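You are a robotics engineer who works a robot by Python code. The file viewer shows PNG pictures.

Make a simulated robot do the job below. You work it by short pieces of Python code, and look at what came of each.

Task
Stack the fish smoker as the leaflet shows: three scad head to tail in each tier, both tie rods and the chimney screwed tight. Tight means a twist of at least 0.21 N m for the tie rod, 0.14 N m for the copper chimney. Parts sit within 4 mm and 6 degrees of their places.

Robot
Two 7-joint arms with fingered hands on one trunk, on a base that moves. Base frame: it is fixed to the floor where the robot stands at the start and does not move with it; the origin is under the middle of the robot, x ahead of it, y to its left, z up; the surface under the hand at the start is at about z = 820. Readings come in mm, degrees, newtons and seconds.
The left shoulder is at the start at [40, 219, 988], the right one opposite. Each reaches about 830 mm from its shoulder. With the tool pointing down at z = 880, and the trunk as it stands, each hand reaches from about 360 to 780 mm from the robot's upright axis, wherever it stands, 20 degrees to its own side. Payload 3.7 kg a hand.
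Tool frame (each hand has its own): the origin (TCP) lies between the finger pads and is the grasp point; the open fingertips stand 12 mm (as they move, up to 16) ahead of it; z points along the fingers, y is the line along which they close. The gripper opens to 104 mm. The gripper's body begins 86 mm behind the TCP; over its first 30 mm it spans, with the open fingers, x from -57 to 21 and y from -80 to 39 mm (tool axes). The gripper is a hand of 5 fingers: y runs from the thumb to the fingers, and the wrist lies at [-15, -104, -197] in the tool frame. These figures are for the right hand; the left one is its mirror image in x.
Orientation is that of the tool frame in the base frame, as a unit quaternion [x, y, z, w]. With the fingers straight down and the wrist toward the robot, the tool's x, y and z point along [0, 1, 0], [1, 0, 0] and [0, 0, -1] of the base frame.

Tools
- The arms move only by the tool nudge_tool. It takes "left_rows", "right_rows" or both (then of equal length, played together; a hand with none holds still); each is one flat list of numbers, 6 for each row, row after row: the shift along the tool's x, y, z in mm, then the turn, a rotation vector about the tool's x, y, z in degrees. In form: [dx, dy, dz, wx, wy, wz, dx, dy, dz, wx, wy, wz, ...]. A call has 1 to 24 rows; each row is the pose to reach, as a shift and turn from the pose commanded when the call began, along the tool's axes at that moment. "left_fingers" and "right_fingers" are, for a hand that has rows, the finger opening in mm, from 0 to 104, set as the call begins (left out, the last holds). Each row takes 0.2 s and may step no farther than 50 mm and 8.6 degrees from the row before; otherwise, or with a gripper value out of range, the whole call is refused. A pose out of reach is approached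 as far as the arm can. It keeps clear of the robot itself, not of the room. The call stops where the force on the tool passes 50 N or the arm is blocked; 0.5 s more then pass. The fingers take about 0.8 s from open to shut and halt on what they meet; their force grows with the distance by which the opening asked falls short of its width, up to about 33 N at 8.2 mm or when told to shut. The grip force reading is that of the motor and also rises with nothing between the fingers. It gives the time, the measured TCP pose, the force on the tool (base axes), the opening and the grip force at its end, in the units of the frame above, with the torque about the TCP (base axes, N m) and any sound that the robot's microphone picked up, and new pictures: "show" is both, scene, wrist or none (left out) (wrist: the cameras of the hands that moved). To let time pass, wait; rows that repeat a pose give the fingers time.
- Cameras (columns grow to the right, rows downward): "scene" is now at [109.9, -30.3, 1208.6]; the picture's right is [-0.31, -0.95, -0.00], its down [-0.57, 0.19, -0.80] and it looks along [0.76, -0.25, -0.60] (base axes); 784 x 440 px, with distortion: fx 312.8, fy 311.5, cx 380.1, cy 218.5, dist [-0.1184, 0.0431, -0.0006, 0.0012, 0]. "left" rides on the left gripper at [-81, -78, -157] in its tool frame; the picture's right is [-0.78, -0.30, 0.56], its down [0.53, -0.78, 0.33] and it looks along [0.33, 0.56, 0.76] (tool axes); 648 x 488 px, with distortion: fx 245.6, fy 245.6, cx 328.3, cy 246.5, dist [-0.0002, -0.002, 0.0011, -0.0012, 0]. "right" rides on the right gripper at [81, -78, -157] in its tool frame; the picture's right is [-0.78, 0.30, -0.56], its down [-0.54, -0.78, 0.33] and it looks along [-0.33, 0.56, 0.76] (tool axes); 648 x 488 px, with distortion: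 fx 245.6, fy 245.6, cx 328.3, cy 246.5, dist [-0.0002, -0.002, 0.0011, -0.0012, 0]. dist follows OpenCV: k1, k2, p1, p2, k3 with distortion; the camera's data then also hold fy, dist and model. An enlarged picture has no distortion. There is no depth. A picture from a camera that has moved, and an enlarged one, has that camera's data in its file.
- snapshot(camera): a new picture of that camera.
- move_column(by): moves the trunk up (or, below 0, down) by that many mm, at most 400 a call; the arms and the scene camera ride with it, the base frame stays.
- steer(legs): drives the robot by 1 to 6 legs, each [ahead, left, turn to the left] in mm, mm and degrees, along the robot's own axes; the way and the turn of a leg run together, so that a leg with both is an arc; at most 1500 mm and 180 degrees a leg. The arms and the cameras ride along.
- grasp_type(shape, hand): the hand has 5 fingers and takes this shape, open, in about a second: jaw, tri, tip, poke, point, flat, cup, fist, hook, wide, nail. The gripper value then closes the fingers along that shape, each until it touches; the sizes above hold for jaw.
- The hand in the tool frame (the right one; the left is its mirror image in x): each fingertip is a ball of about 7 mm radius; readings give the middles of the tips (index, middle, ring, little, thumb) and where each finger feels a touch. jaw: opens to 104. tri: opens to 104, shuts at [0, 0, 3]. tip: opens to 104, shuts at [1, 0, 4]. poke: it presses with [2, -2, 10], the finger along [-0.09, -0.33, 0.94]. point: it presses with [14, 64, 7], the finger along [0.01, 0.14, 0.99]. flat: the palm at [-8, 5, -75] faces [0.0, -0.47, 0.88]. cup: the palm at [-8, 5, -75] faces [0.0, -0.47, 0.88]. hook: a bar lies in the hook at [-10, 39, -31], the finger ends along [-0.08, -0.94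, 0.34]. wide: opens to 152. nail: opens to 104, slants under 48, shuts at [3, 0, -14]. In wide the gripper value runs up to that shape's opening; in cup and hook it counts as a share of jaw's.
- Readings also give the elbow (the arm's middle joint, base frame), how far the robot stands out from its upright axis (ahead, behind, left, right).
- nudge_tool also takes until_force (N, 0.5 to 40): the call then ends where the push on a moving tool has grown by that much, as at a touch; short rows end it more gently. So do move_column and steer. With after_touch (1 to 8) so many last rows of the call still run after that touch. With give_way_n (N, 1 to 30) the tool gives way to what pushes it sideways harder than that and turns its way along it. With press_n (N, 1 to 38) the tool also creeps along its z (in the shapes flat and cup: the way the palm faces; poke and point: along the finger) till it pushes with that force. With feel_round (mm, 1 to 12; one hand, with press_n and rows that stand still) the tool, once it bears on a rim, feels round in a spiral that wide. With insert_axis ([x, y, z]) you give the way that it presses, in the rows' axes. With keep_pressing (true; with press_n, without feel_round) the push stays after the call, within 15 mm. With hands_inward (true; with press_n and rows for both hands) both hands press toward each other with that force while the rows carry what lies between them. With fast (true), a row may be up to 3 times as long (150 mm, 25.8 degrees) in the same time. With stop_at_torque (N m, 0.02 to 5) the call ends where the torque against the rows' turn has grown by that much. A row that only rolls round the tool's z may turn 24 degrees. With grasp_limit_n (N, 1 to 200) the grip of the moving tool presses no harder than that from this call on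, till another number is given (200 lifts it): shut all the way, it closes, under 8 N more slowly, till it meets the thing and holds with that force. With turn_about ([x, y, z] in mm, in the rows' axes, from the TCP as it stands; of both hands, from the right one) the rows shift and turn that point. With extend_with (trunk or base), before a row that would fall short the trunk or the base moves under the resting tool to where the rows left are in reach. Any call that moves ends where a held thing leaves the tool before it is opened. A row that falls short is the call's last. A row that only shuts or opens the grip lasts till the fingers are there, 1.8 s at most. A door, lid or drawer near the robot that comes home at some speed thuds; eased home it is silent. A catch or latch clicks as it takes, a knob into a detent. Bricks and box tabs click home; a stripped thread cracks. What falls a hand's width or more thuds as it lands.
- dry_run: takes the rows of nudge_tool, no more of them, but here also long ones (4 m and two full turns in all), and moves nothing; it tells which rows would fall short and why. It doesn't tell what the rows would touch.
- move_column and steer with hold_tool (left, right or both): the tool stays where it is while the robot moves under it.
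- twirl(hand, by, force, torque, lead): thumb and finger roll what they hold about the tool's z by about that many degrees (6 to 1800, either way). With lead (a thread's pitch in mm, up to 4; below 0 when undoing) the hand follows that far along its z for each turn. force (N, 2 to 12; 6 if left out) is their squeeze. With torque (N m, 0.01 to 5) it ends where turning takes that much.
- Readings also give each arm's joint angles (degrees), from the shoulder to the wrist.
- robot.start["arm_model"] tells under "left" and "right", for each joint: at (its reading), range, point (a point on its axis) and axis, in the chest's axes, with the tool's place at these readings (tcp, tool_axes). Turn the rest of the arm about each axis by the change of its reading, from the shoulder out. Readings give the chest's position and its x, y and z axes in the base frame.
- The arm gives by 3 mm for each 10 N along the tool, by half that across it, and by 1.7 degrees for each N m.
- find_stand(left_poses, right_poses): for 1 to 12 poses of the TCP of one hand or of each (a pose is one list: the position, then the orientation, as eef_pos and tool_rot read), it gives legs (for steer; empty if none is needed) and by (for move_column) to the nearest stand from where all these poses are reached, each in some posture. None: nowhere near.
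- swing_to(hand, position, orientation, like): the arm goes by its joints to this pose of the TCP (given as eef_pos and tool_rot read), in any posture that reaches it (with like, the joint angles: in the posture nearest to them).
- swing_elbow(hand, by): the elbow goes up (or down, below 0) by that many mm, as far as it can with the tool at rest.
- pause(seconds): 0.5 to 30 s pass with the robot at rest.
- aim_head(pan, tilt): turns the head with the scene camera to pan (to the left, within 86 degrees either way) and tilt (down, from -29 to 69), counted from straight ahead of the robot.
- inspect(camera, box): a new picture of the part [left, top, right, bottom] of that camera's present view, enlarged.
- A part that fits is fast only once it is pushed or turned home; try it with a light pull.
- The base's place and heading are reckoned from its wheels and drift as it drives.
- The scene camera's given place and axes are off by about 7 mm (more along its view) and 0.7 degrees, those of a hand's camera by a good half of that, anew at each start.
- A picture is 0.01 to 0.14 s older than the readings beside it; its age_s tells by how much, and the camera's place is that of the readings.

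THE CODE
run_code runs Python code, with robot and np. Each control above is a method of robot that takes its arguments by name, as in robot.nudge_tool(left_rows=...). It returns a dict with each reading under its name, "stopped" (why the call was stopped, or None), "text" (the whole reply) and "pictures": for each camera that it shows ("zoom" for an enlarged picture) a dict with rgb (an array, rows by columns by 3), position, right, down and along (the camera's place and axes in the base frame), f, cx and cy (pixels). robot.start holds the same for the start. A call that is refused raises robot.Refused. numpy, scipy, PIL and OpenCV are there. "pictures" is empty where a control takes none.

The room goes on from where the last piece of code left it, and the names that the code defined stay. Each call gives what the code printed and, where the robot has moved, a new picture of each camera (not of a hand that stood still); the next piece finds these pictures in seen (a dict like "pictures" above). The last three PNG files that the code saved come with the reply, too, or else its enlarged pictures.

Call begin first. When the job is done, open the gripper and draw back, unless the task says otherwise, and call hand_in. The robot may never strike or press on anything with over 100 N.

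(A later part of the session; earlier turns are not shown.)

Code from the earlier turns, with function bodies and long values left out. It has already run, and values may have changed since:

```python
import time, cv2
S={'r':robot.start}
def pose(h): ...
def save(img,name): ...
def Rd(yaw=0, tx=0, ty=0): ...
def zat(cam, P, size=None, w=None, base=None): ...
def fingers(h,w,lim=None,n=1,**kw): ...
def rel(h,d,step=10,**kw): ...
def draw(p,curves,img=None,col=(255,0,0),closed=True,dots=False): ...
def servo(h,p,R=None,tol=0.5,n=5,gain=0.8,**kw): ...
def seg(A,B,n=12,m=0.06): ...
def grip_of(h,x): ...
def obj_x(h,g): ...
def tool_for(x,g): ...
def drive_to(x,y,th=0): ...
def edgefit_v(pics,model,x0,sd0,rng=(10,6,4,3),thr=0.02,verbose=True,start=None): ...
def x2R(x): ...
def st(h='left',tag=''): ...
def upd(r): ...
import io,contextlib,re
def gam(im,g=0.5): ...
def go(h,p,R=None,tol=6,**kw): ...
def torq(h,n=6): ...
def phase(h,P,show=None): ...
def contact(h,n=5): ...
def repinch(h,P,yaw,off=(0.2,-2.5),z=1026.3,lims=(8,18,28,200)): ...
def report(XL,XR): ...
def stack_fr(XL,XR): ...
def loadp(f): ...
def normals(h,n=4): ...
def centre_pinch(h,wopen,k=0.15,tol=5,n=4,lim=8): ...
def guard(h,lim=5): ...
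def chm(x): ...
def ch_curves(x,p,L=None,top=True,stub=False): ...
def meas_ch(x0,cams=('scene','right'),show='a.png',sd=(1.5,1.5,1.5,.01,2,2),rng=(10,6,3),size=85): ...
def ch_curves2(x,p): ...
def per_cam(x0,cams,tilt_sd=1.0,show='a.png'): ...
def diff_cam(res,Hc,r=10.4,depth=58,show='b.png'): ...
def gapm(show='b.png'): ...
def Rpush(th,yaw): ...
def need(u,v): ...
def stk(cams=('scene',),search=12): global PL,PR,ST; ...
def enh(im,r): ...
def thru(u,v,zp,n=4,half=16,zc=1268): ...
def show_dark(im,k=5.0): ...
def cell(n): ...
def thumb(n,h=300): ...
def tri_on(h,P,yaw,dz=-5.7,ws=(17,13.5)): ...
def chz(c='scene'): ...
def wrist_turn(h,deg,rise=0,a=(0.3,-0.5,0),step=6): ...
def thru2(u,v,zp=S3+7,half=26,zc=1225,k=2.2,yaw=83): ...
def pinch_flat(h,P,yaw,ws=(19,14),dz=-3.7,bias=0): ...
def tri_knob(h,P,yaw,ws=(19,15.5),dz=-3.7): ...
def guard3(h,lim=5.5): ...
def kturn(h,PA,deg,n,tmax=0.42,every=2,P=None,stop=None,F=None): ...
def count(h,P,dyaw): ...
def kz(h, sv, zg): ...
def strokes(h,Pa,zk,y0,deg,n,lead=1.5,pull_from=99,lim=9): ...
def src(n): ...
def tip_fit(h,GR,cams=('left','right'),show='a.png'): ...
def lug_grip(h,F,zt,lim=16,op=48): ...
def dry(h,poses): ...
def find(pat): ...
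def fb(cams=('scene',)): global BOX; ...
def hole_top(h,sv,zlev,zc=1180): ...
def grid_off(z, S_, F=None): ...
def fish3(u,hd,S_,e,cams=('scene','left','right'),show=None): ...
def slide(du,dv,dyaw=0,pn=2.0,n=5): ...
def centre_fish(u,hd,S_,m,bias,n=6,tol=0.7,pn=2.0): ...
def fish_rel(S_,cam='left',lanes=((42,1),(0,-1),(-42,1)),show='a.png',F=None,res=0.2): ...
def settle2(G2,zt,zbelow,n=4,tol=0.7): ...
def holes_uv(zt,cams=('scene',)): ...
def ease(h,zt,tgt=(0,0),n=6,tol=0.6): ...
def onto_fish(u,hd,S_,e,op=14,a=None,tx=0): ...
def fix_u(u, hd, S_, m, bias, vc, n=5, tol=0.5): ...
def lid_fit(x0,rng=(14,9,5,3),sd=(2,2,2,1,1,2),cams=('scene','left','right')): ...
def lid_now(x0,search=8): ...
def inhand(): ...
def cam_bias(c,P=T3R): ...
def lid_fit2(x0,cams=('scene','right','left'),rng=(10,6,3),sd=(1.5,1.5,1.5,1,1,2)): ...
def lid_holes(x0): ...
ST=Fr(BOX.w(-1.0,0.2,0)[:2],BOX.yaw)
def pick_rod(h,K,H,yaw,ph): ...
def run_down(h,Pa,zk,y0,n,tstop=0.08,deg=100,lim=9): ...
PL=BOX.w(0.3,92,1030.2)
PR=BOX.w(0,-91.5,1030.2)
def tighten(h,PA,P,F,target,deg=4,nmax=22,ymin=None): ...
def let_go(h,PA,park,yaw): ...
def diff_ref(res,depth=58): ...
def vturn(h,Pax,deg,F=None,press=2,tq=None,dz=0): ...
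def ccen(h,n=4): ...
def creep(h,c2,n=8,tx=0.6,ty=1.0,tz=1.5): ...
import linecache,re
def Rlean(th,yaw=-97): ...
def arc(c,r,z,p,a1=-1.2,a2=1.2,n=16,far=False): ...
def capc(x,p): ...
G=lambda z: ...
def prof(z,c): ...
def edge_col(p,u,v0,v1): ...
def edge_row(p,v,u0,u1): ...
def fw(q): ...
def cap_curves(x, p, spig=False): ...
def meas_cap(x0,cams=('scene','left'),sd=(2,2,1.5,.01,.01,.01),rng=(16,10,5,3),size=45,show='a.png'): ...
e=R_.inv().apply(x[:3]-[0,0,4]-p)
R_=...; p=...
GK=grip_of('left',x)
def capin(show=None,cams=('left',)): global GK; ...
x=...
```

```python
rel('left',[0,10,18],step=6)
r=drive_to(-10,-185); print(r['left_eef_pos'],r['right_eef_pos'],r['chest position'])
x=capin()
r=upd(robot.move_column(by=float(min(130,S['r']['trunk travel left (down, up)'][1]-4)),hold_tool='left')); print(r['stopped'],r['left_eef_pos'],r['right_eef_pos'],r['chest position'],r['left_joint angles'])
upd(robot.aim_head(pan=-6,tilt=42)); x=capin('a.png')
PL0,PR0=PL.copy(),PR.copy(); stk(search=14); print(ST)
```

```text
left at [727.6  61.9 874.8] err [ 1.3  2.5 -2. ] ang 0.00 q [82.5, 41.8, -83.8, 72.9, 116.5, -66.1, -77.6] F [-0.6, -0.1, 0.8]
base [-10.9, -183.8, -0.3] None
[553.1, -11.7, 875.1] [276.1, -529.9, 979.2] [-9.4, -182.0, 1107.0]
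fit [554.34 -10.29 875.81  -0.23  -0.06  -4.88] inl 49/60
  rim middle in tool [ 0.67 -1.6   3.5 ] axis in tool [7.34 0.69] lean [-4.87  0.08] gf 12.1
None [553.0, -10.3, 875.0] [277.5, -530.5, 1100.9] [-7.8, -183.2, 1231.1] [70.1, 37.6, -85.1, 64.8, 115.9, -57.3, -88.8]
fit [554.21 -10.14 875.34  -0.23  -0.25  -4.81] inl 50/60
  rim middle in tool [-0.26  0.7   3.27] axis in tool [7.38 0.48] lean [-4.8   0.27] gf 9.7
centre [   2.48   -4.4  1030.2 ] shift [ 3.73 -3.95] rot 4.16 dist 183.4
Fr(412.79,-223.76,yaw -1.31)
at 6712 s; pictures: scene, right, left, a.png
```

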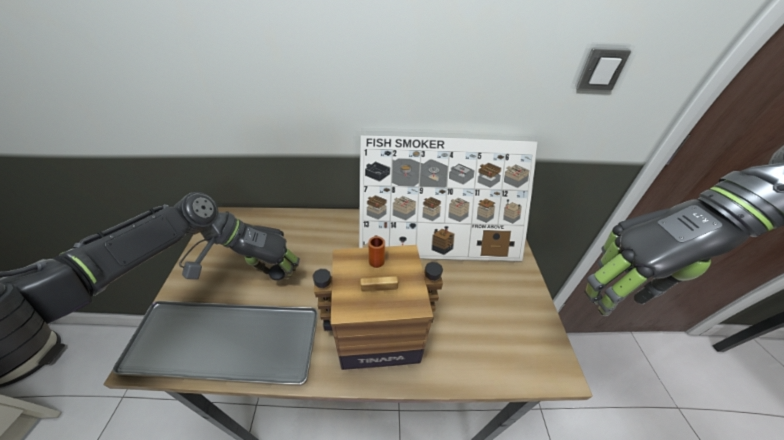

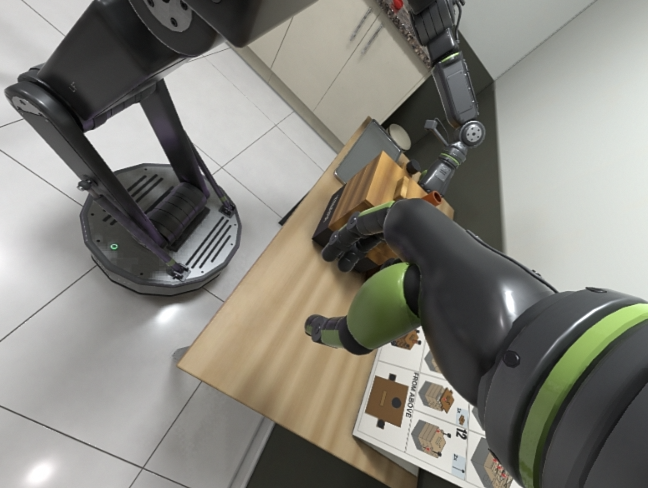

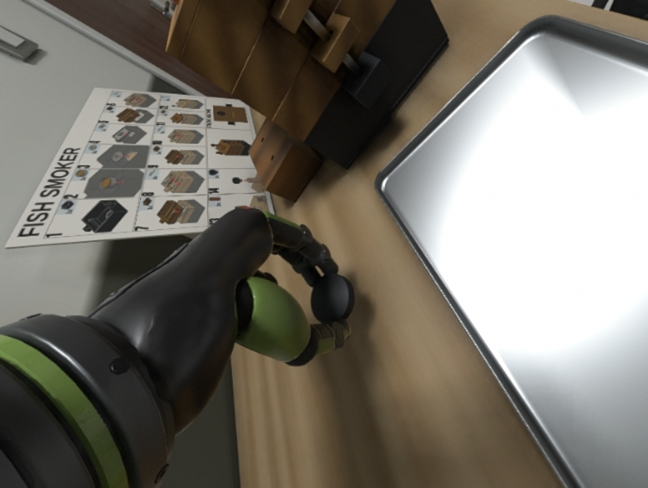

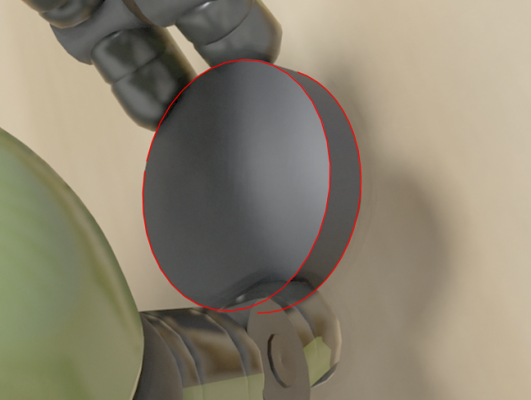

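```python
Rr=Rd(90,tx=-45); print(Rr.apply([0,0,1]),Rr.apply([81,-78,-157]))
dry('right',[([380,-470,1080],Rd(90,tx=-20)),([475,-405,1022],Rr)])
go('right',[380,-470,1080],Rd(90,tx=-20),until_force=5); go('right',[475,-405,1022],Rr,until_force=5); upd(robot.pause(seconds=0.5))
CT=ST.w(39,0.4,1060.1)
zs=[zat(k,CT-[0,0,20],70) for k in ('scene','right')]
xc=edgefit_v(zs,lambda x,p:ch_curves(x,p),np.r_[CT,0,0,0],(2,2,1.5,.01,.01,.01),rng=(14,8,4),thr=0.012); print(ST.l(xc[:3])); CT=xc[:3].copy()
save(np.hstack([draw(z,ch_curves(xc,z),closed=False)[:440] for z in zs]),'b.png')
for tg,yw in (([540,-30,960],3),([500,-70,1125],6),([CT[0],CT[1]+20,1125],7),([CT[0],CT[1],CT[2]+23.5+25],7)):
    p,R_=tool_for([*tg,yw,0,0],GK); go('left',p,R_,step=12,astep=3,until_force=3)
upd(robot.pause(seconds=0.5)); x=capin('a.png'); print(S['r']['left_joint angles'])
```

```text
[ 0.    0.71 -0.71] [ -81.   -166.17   55.86]
every row is in reach
right 
right at [ 473.7 -404.1 1024.7] err [-1.3  0.9  2.7] ang 0.21 q [78.3, 57.3, -98.7, 69.7, -3.0, 75.4, 71.5] F [-0.5, -0.3, 0.0]
fit [ 451.23 -224.7  1060.75   -0.     -0.     -0.  ] inl 189/208
[  38.45   -0.05 1060.75]
fit [ 454.16 -223.76 1110.38    7.21    1.14   -0.88] inl 27/60
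  rim middle in tool [0.15 0.54 3.67] axis in tool [6.59 1.83] lean [-0.73 -1.24] gf 10.8
[98.8, 25.1, -87.8, 95.2, 105.4, -57.6, -23.3]
at 6744 s; pictures: scene, right, left, b.png, a.png
```

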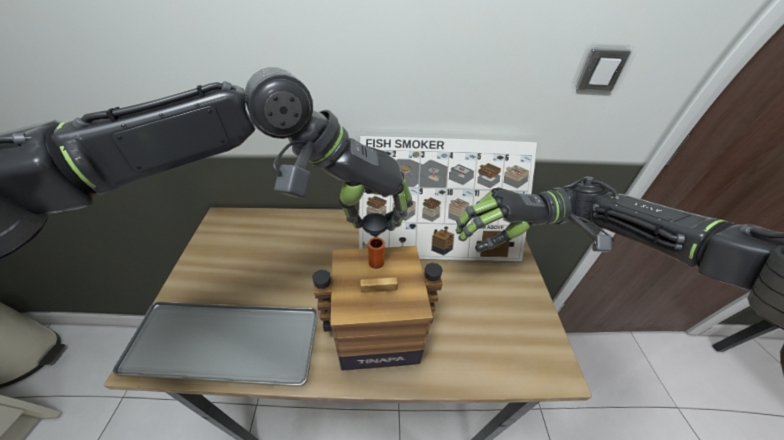

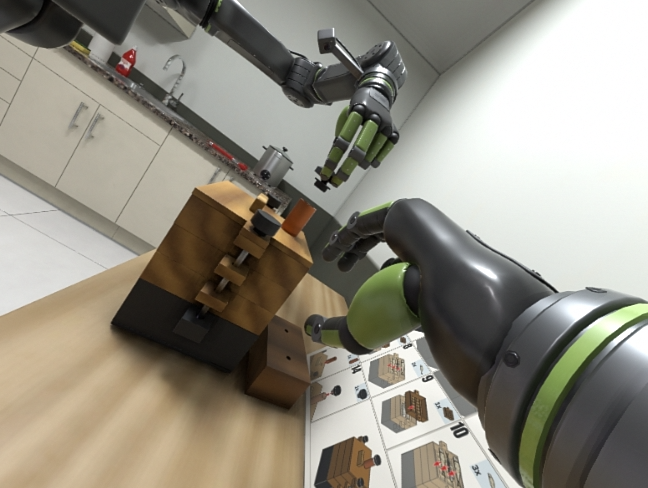

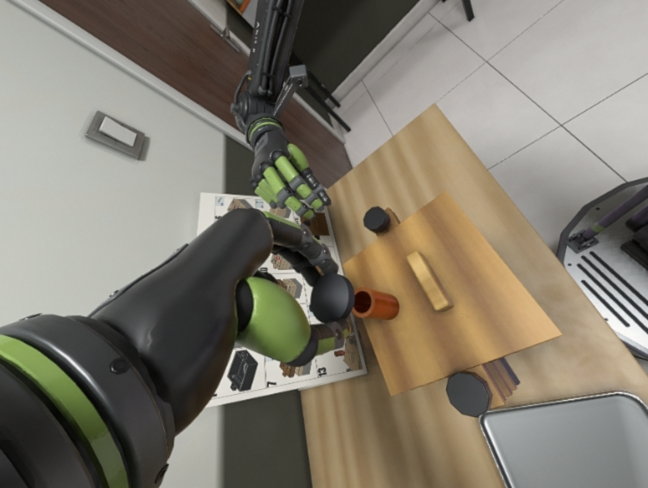

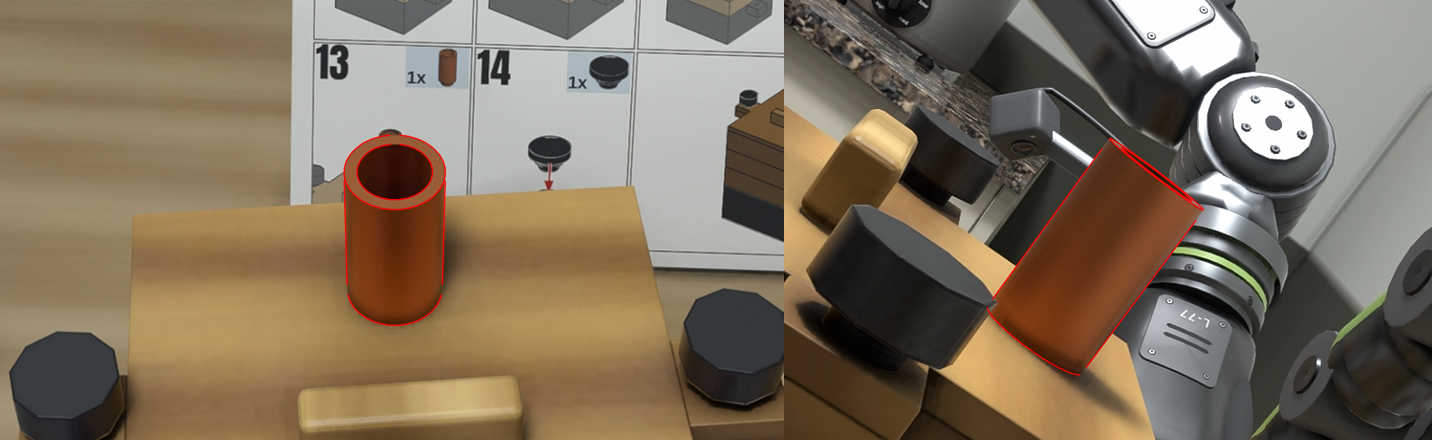

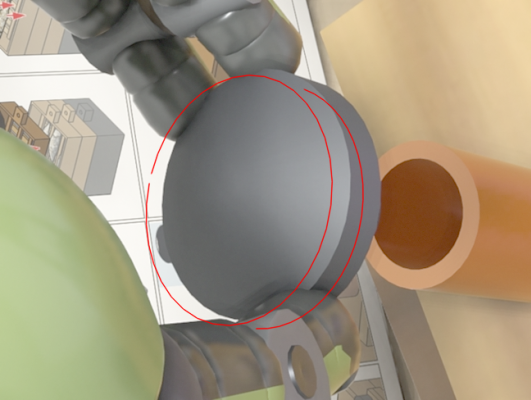

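```python
x0=obj_x('left',GK); x0[0]-=2; x0[2]-=2
x=meas_cap(x0,cams=('left',),sd=(3,3,3,.01,5,5),rng=(25,14,8,4,3),show='a.png'); p,R_=pose('left')
print('rim middle in tool',R_.inv().apply(x[:3]+x2R(x).apply([0,0,-4])-p),'lean',np.degrees(x2R(x).apply([0,0,1])[:2])); st('left')
zr=zat('right',x[:3]-[0,0,18],40); zs_=zat('scene',x[:3]-[0,0,18],50)
save(np.hstack([draw(G(z),cap_curves(x,z),closed=False)[:440] for z in (zr,zs_)]),'b.png')
```

```text
fit [ 451.75 -223.75 1108.75    7.21    0.54   -0.81] inl 50/60
rim middle in tool [-2.45  0.54  4.98] lean [-0.74 -0.64]
 t=6743.9 p [453.6, -223.1, 1110.0] w 31.7 gf 10.8 F [-0.14, 0.47, -0.12] tips [[-9.9, 22.5, 4.4], [8.2, 23.1, 3.7], [-0.2, -24.9, 2.9]] touch [[-7.2, 17.9, 4.2], [6.6, 17.9, 4.3], [0.0, -20.2, 2.5]]
at 6744 s; pictures: a.png, b.png
```

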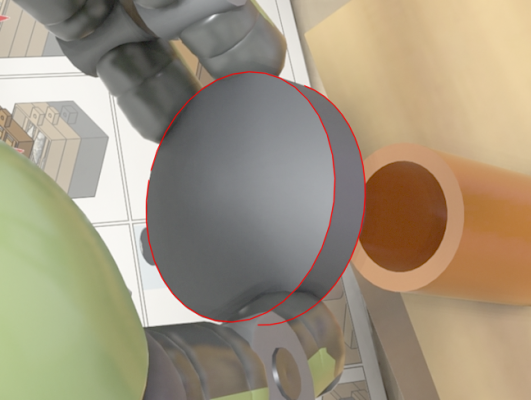

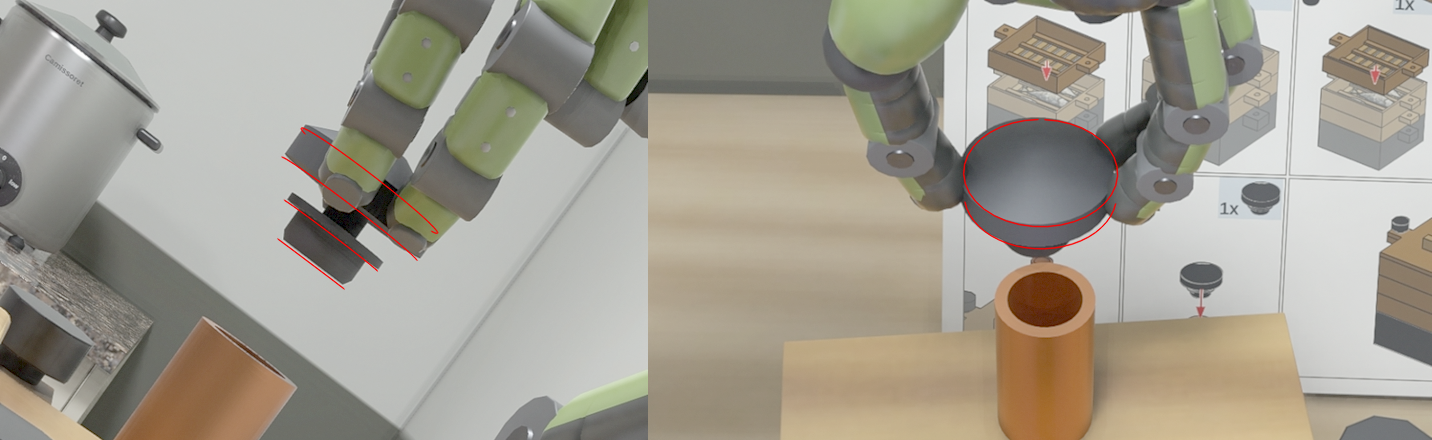

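```python
GK=grip_of('left',x)
def cap_side(x,p,spig=True):
    R=x2R(x); c=np.array(x[:3]); d=R.inv().apply(np.array(p['position'])-c); a0=np.arctan2(d[1],d[0]); out=[]
    for sg in (1,-1):
        n=np.array([np.cos(a0+sg*np.pi/2),np.sin(a0+sg*np.pi/2),0])
        if spig: out.append(seg(9.95*n+[0,0,-16.6],9.95*n+[0,0,-21.5],6,.0))
        out.append(seg(13.9*n+[0,0,-13.4],13.9*n+[0,0,-14.6],3,.0))
    n=np.array([np.cos(a0-np.pi/2),np.sin(a0-np.pi/2),0]); n=n if n[0]<0 else -n; out.append(seg(19.85*n+[0,0,-1.5],19.85*n+[0,0,-6.5],5,0))
    for sg in (1,-1):
        n=np.array([np.cos(a0+sg*np.pi/2),np.sin(a0+sg*np.pi/2),0]); out.append(seg(10.8*n+[0,0,-15.5],13*n+[0,0,-15.5],3,0))
    if spig:
        n=np.array([np.cos(a0+np.pi/2),np.sin(a0+np.pi/2),0]); out.append(seg(-8*n+[0,0,-23.5],8*n+[0,0,-23.5],12,0))
    return [R.apply(C)+c for C in out]
def ch_top(x,p):
    c=np.array(x[:3]); d=np.array(p['position'])-c; a0=np.arctan2(d[1],d[0]); al=np.arccos(14/np.hypot(d[0],d[1])); out=[]
    for sg in (1,-1):
        n=np.array([np.cos(a0+sg*al),np.sin(a0+sg*al),0]); out.append(seg(13.95*n+[0,0,-3],13.95*n+[0,0,-40],14,.0))
    a=a0+np.linspace(-1.3,1.3,20); out.append(np.c_[13.95*np.cos(a),13.95*np.sin(a),np.zeros(20)])
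    if d[2]/np.hypot(d[0],d[1])>.4: out.append(np.c_[10.4*np.cos(a),10.4*np.sin(a),np.zeros(20)])
    return [C+c for C in out]
def cap_diff(x0=None,cams=('scene','left','right'),show='a.png',spig=True,rng=(18,10,5,3)):
    x0=obj_x('left',GK) if x0 is None else np.array(x0,float); A=[];B=[];ims=[];X={}
    for k in cams:
        z=zat(k,(x0[:3]+CT)/2-[0,0,6],60); m=(lambda x,p:cap_side(x,p,spig)) if k=='right' else cap_curves
        x=edgefit_v([z],m,x0,(2,2,2,.01,1.5,1.5),rng=rng,thr=0.004,verbose=False); X[k]=x
        h=edgefit_v([z],ch_top,CT,(2,2,2),rng=rng,thr=0.012,verbose=False)
        t=x[:3]+x2R(x).apply([0,0,-23.5]); rr=(t+h)/2-z['position']; rr/=np.linalg.norm(rr); Pm=np.eye(3)-np.outer(rr,rr); A.append(Pm); B.append(Pm@(h-t))
        print('  ',k,'bore',ST.l(h[:3]),'spigot end',ST.l(t),'lean',np.degrees(x2R(x).apply([0,0,1])[:2]))
        im=draw(G(z),m(x,z)+ch_top(h,z),closed=False); ims.append(cv2.resize(im,None,fx=400/im.shape[0],fy=400/im.shape[0],interpolation=cv2.INTER_AREA))
    A=np.vstack(A);B=np.concatenate(B); d=np.linalg.lstsq(A,B,rcond=None)[0]; print('bore - spigot',d,'res',np.round(A@d-B,1))
    if show: save(np.hstack(ims),show)
    return d,X
d,X=cap_diff()
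```

```text
scene bore [  38.78   -0.15 1060.51] spigot end [  39.79    2.08 1085.57] lean [-0.68 -0.63]
   left bore [  39.05   -0.85 1059.51] spigot end [  39.14    1.25 1085.37] lean [-0.71 -0.56]
   right bore [  39.64   -0.39 1060.57] spigot end [  39.51    1.65 1085.86] lean [-0.54 -0.75]
bore - spigot [ -0.2   -2.16 -25.57] res [ 0.2  0.1  0.2  0.1 -0.2  0.1 -0.3  0.  -0.3]
at 6744 s; pictures: a.png
```

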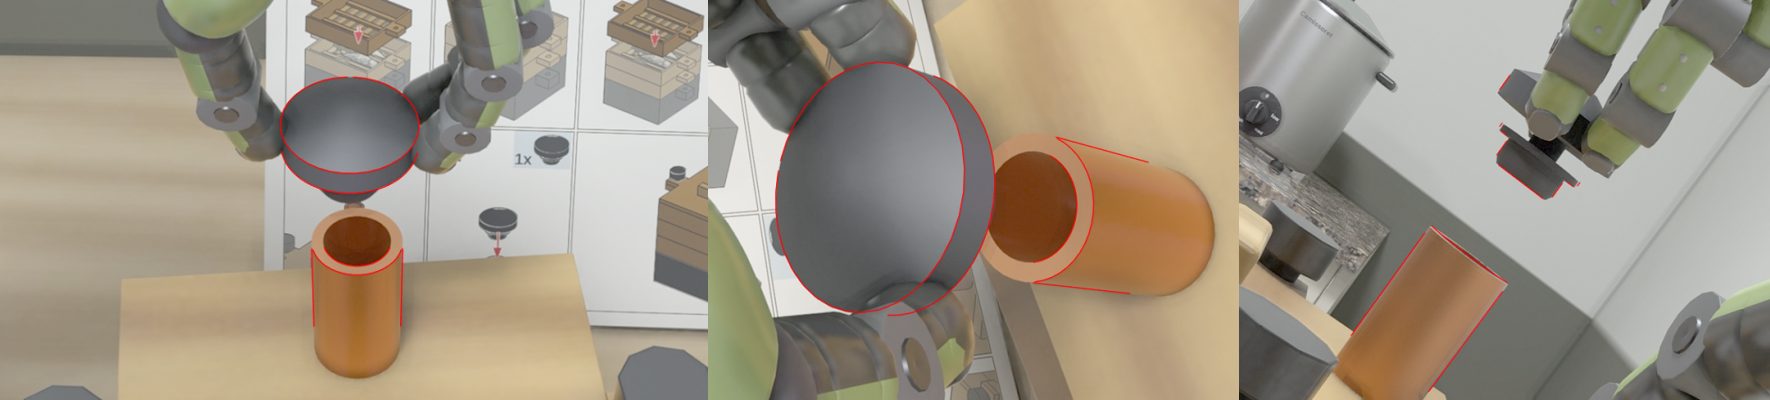

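```python
x=X['left'].copy(); GK=grip_of('left',x)
t=x[:3]+x2R(x).apply([0,0,-23.5]); tg=t+d+[0,0,23.5+7]
p,RQ=tool_for([*tg,x[3],0,0],GK); go('left',p+[0,0,3],RQ,step=4,until_force=2); servo('left',p,RQ,tol=0.6,n=5,until_force=2); upd(robot.pause(seconds=0.5))
d,X=cap_diff(rng=(24,14,7,3))
```

```text
left servo n=4 err [0.49 0.62 0.59] ang 0.17
   scene bore [  38.84   -0.21 1060.52] spigot end [  40.8     1.73 1068.38] lean [-0.24  0.05]
   left bore [  40.48   -1.57 1061.27] spigot end [  42.2     0.66 1069.95] lean [-0.71 -0.03]
   right bore [  39.58   -0.32 1060.76] spigot end [  41.36   -0.05 1067.59] lean [-0.24 -0.14]
bore - spigot [-2.42 -1.72 -7.09] res [ 0.2  0.1  0.1  0.2 -0.2  0.2 -0.3  0.1 -0.3]
at 6749 s; pictures: scene, left, a.png
```

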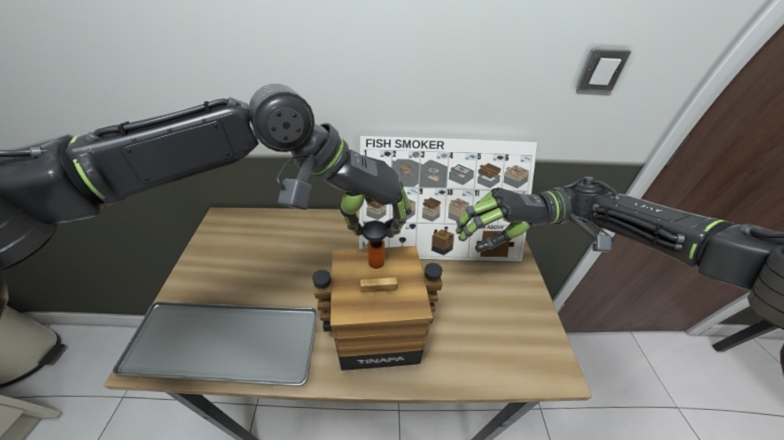

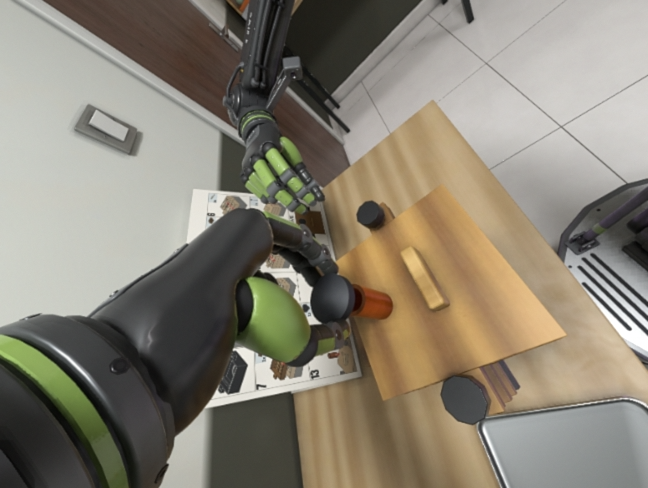

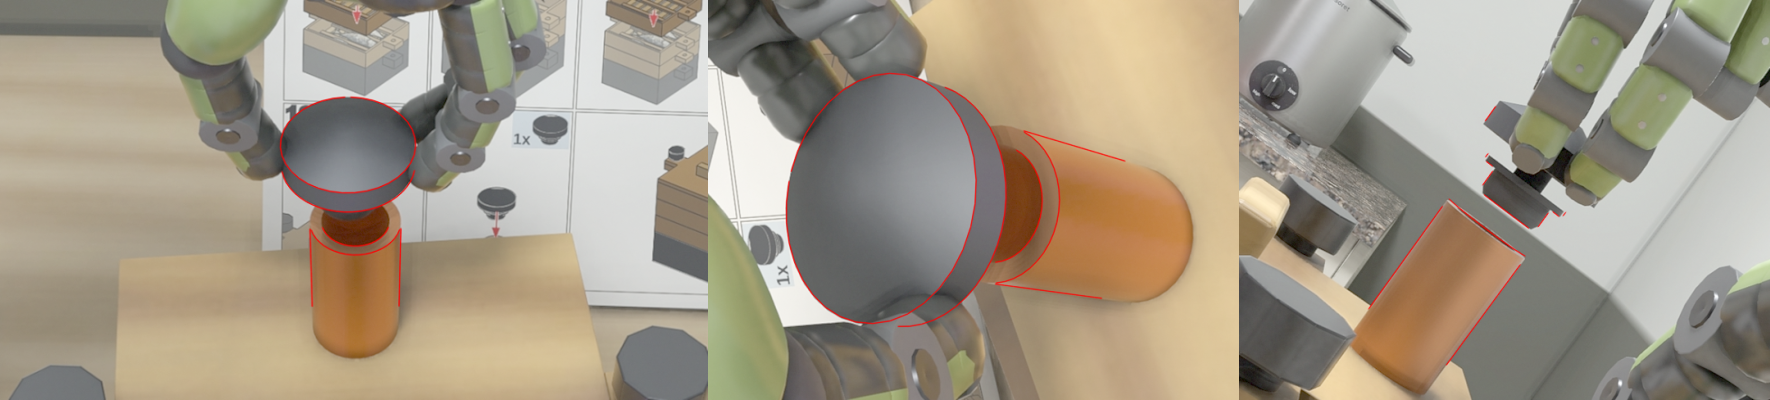

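```python
def wmove(h,dw,n=2,**kw):
    R=pose(h)[1]; e=R.inv().apply(np.array(dw,float)); rows=[float(v) for k in range(1,n+1) for v in (*(e*k/n),0,0,0)]
    return upd(robot.nudge_tool(**{h+'_rows':rows+rows[-6:]},**kw))
def xmean(X): 
    x=X['scene'].copy(); x[:3]=(X['scene'][:3]+X['right'][:3])/2; return x
for k in range(5):
    mv=np.r_[d[:2]*0.75,min(0,(d[2]+3.5)*0.75)]
    x0=xmean(X); x0[:3]+=mv
    wmove('left',mv); upd(robot.pause(seconds=0.5))
    with contextlib.redirect_stdout(io.StringIO()): d,X=cap_diff(x0,rng=(20,12,6,3))
    print(np.round(mv,1),'->',np.round(d,2),S['r']['left_wrist_force'],pose('left')[0])
    if np.abs(d[:2]).max()<0.45: break
```

```text
[-1.8 -1.3 -2.7] -> [-0.24 -0.81 -4.81] [-0.9, 0.2, -0.3] [ 451.8 -224.4 1089.7]
[-0.2 -0.6 -1. ] -> [-0.45  0.43 -2.37] [-0.8, -0.1, 0.2] [ 452.1 -225.9 1088.2]
[-0.3  0.3  0. ] -> [-0.96 -0.28 -0.58] [-0.7, -0.9, -0.1] [ 450.5 -226.6 1087.8]
[-0.7 -0.2  0. ] -> [-0.32 -0.19 -0.69] [-0.8, -0.2, 0.5] [ 450.5 -226.7 1087.8]
at 6755 s; pictures: scene, left, a.png
```

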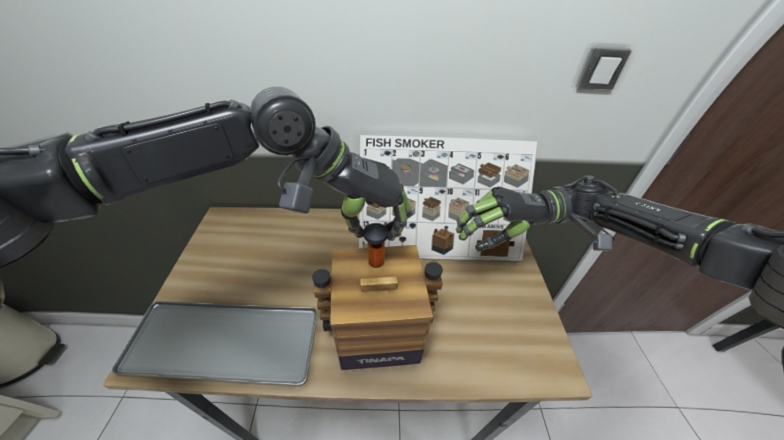

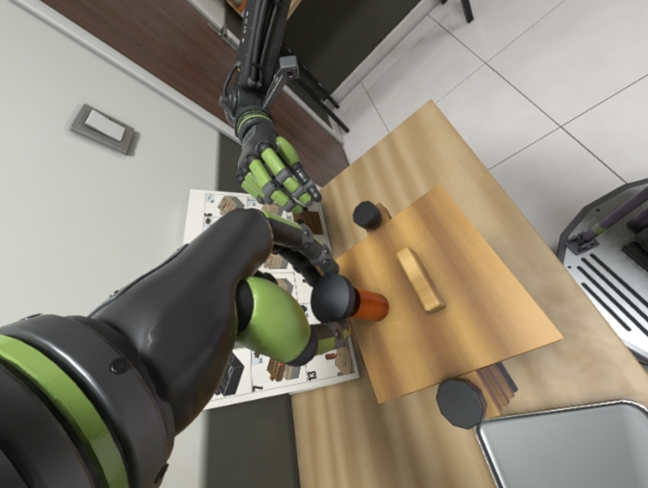

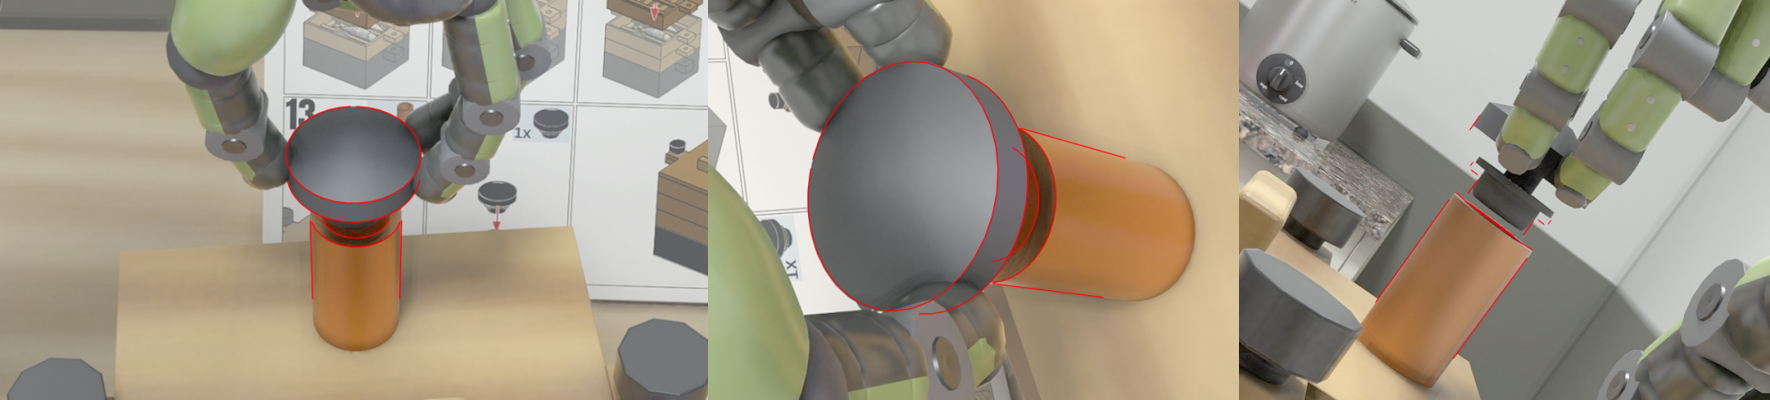

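```python
print({k:np.round(ST.l(X[k][:3]),2) for k in X})
x0=X['scene'].copy(); x0[:3]=ST.w(39.3,0,1060.7+23.5+2.6); x0[4:]=[0,-0.3]
d,X=cap_diff(x0,rng=(7,5,3))
z=zat('right',CT+[0,0,5],22); save(gam(z['rgb'],.7),'b.png')
```

```text
{'scene': array([  39.19,    0.49, 1085.79]), 'left': array([  37.91,    0.03, 1088.01]), 'right': array([  38.75,    0.38, 1083.75])}
   scene bore [  38.92   -0.16 1060.51] spigot end [  39.07    0.51 1062.66] lean [-0.54 -0.06]
   left bore [  39.27   -0.93 1060.62] spigot end [  38.11    0.13 1064.75] lean [-0.84  0.07]
   right bore [  39.61   -0.35 1060.88] spigot end [  38.95    0.28 1062.64] lean [-0.37 -0.05]
bore - spigot [ 0.26 -0.51 -2.17] res [ 0.2  0.2  0.2  0.2 -0.2  0.2 -0.4  0.1 -0.4]
at 6755 s; pictures: a.png, b.png
```

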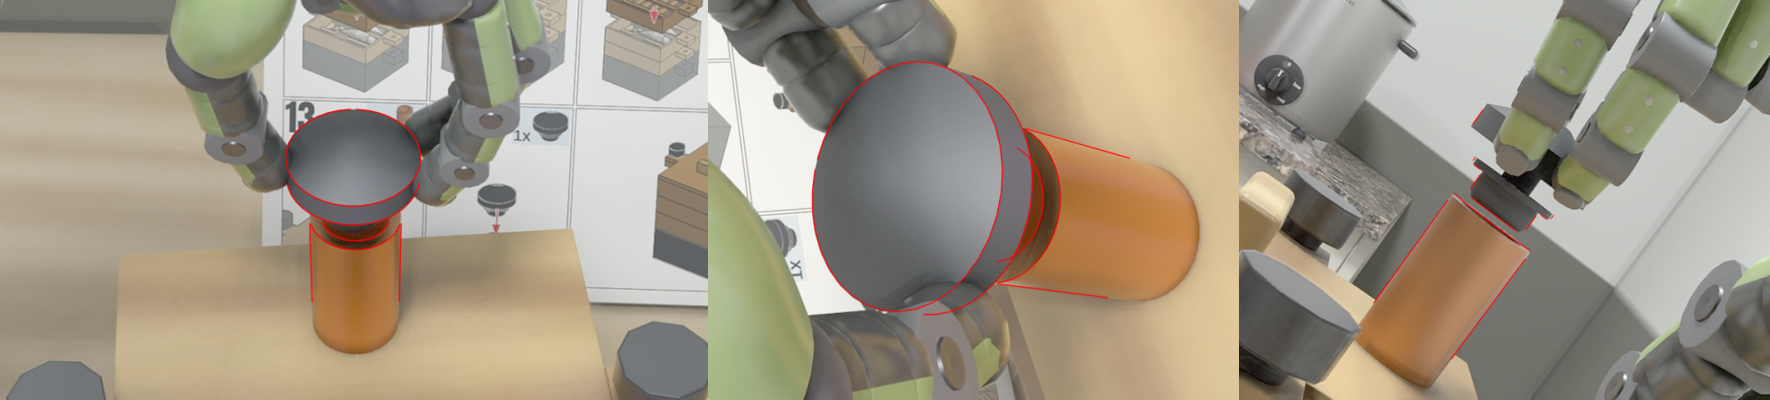

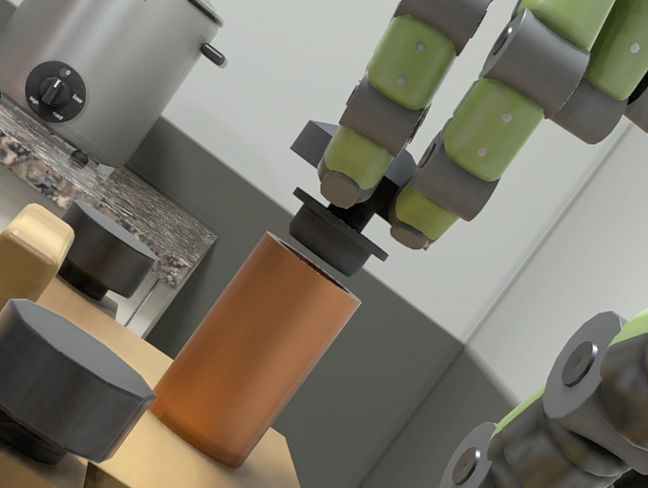

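```python
p0=pose('left')[0]
r=wmove('left',[0.4,-0.55,-1.0],n=2,until_force=2); print(r['stopped'],pose('left')[0]-p0)
r=wmove('left',[0,0,-5],n=8,until_force=2); print(r['stopped'],pose('left')[0]-p0); upd(robot.pause(seconds=0.5)); st('left')
z=zat('right',CT+[0,0,5],22); z2=zat('scene',CT+[0,0,5],40); save(np.hstack([gam(z['rgb'],.7)[:440],gam(z2['rgb'],.7)[:440]]),'b.png')
```

```text
None [ 0.5  0.7 -2. ]
None [ 0.1  1.7 -4.6]
 t=6758.8 p [450.6, -224.9, 1083.1] w 31.9 gf 11.4 F [0.14, 0.1, 0.32] tips [[-8.4, 22.6, 3.5], [8.6, 22.5, 3.7], [0.3, -24.3, 3.1]] touch [[-6.7, 18.7, 3.6], [7.4, 18.0, 2.7], [0.2, -19.8, 2.8]]
at 6759 s; pictures: scene, left, b.png
```

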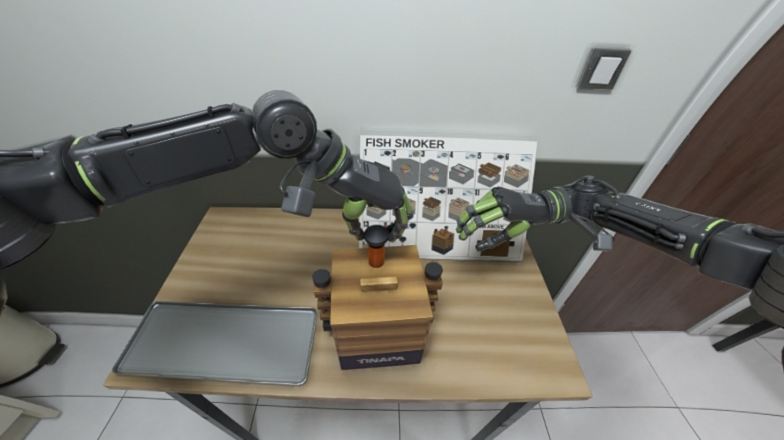

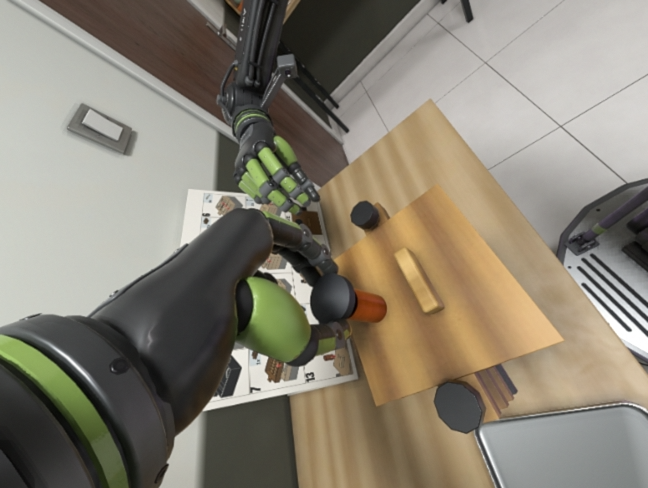

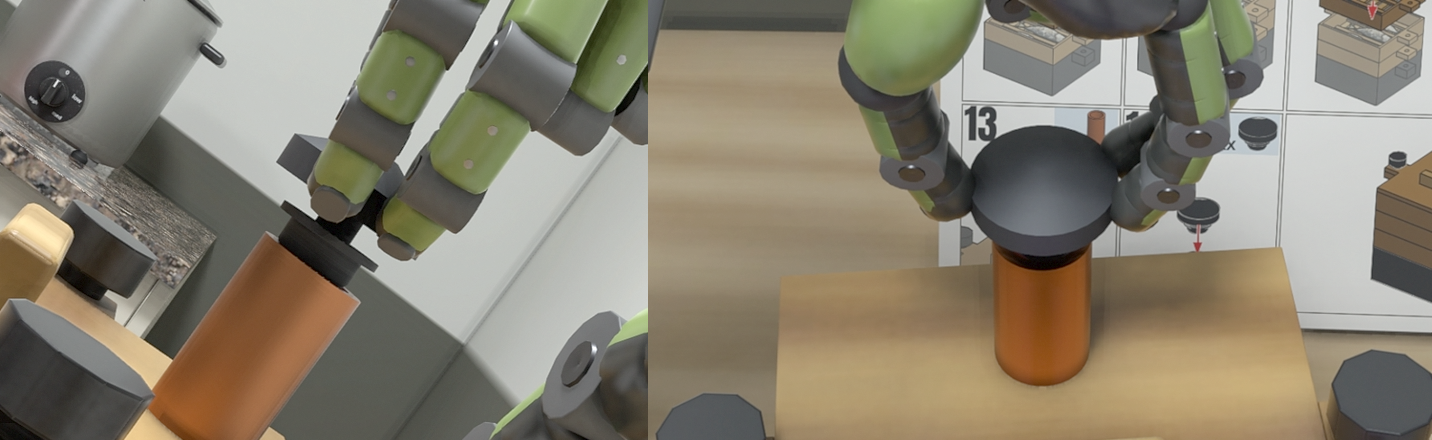

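```python
r=wmove('left',[0,0,-8],n=12,until_force=2); print(r['stopped'],pose('left')[0]-p0); upd(robot.pause(seconds=0.5)); st('left')
z=zat('right',CT+[0,0,5],22); z2=zat('scene',CT+[0,0,5],40); save(np.hstack([gam(z['rgb'],.7)[:440],gam(z2['rgb'],.7)[:440]]),'b.png')
```

```text
stopped in row 12 (left hand): the force on the tool changed by as much as was asked; the commanded pose now lies on the row's line, as far along as the tool got [ -0.4   0.6 -11.7]
 t=6762.2 p [450.2, -226.2, 1076.1] w 32.0 gf 12.1 F [1.12, 0.48, 1.02] tips [[-8.4, 22.6, 3.5], [8.6, 22.5, 3.7], [-0.6, -25.0, 3.3]] touch [[-7.6, 17.2, 3.8], [7.0, 18.5, 2.8], [-0.2, -20.0, 2.5]]
at 6762 s; pictures: scene, left, b.png
```

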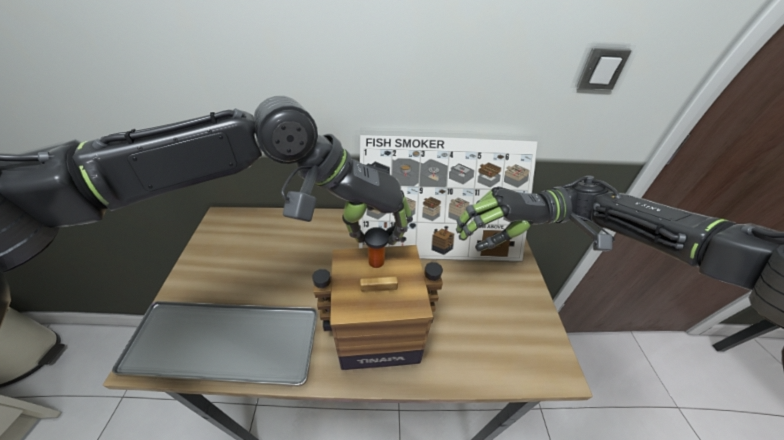

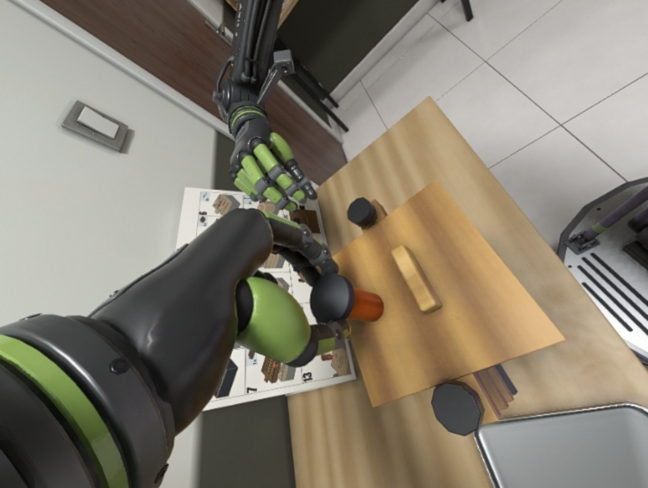

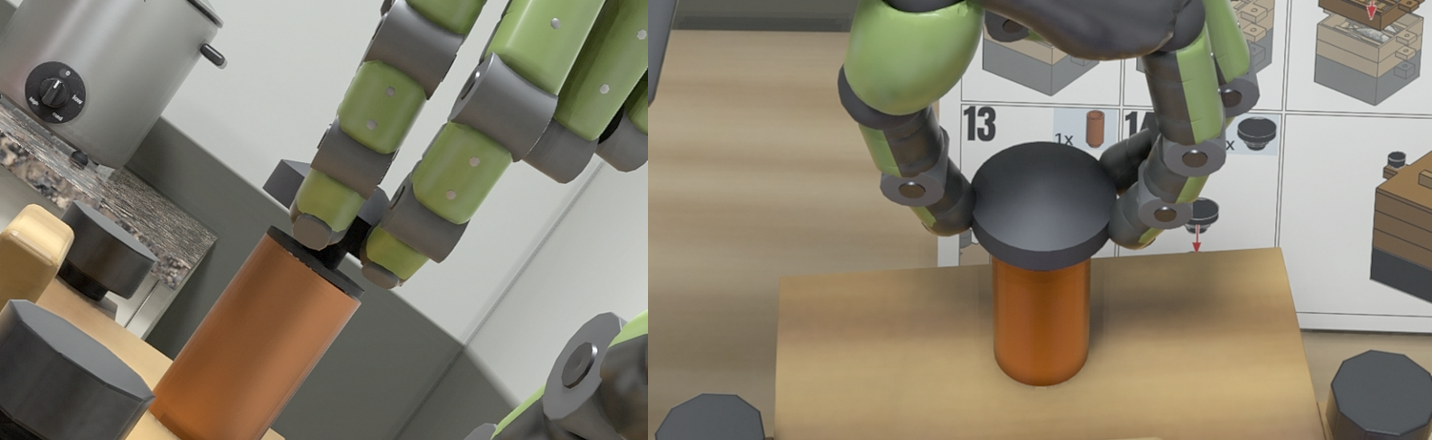

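```python
p,R=pose('left'); ax=R.inv().apply([0,0,-1.])
r=upd(robot.nudge_tool(left_rows=[0.]*6*8,press_n=4,insert_axis=[float(v) for v in ax])); print(r['stopped'],r['left_eef_pos'],r['left_wrist_force'],r.get('left_mean force'))
T,F,s=torq('left',3); print(F,T)
upd(robot.nudge_tool(left_rows=[0.]*6*3,left_fingers=42,grasp_limit_n=200)); fingers('left',58); upd(robot.pause(seconds=0.5))
z=zat('right',CT+[0,0,5],22); z2=zat('scene',CT+[0,0,5],40); save(np.hstack([gam(z['rgb'],.7)[:440],gam(z2['rgb'],.7)[:440]]),'b.png')
```

```text
SOUND: heard: snap
None [451.8, -225.7, 1075.7] [1.3, 2.1, 3.4] [2.65, 0.6, 3.22]
[1.7  1.57 4.  ] [0.02 0.01 0.01]
left w 58.3 gf 0.0 F [-0.4, 1.2, 0.6] p [452.2, -225.7, 1075.6] tips [[-9.1, 35.8, 4.5], [9.2, 36.4, 3.8], [25.2, -7.4, -55.5], [36.9, -8.0, -62.2], [-0.2, -36.7, 3.4]] [] None
at 6769 s; pictures: scene, left, b.png
```

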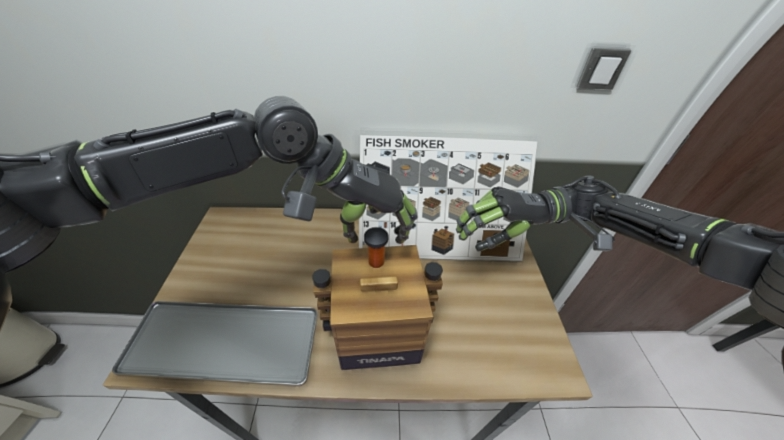

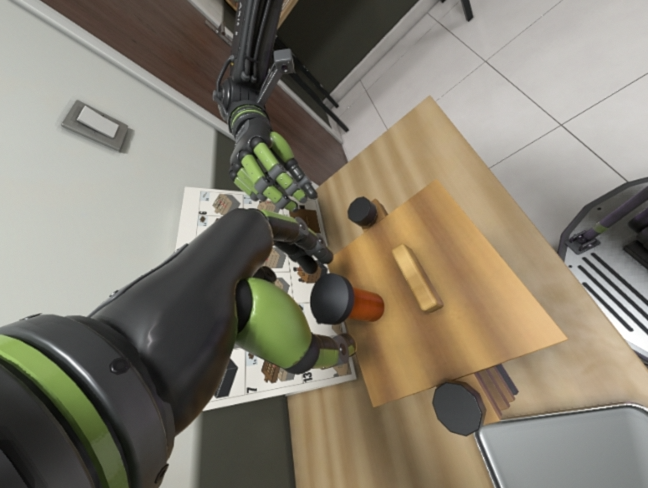

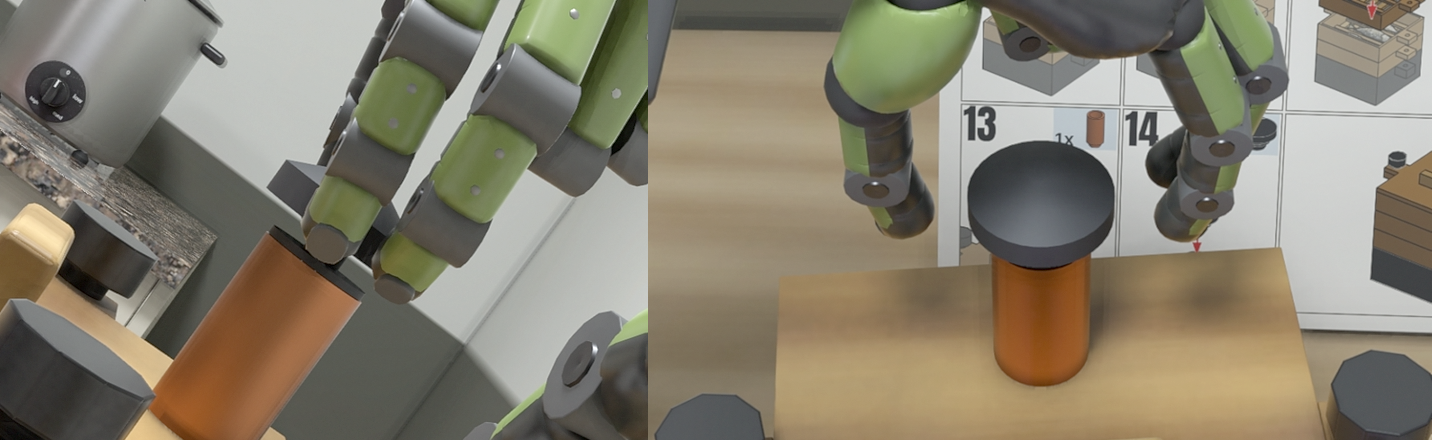

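```python
rel('left',[0,0,40],step=5,until_force=2); go('left',[440,-20,1130],Rd(-85)); upd(robot.pause(seconds=0.5))
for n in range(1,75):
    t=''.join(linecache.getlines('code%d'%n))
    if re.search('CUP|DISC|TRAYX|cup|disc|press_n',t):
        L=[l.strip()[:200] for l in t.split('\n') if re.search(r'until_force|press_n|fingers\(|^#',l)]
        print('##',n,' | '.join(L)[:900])
```

```text
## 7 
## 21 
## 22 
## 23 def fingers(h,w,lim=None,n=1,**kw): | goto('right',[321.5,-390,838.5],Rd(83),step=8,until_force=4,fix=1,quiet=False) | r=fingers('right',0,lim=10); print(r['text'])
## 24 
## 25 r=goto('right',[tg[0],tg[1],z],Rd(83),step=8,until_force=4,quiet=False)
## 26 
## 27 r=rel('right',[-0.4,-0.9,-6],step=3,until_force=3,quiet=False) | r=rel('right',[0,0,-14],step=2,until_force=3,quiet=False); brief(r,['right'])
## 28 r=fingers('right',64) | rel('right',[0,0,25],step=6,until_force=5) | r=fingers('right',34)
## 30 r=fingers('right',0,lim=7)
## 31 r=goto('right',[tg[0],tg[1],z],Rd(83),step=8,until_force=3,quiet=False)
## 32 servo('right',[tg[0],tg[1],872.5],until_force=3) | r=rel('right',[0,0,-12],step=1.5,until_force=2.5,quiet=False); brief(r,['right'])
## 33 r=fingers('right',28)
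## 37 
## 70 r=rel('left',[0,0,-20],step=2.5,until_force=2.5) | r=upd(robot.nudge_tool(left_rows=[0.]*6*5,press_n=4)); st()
at 6774 s; pictures: scene, left
```

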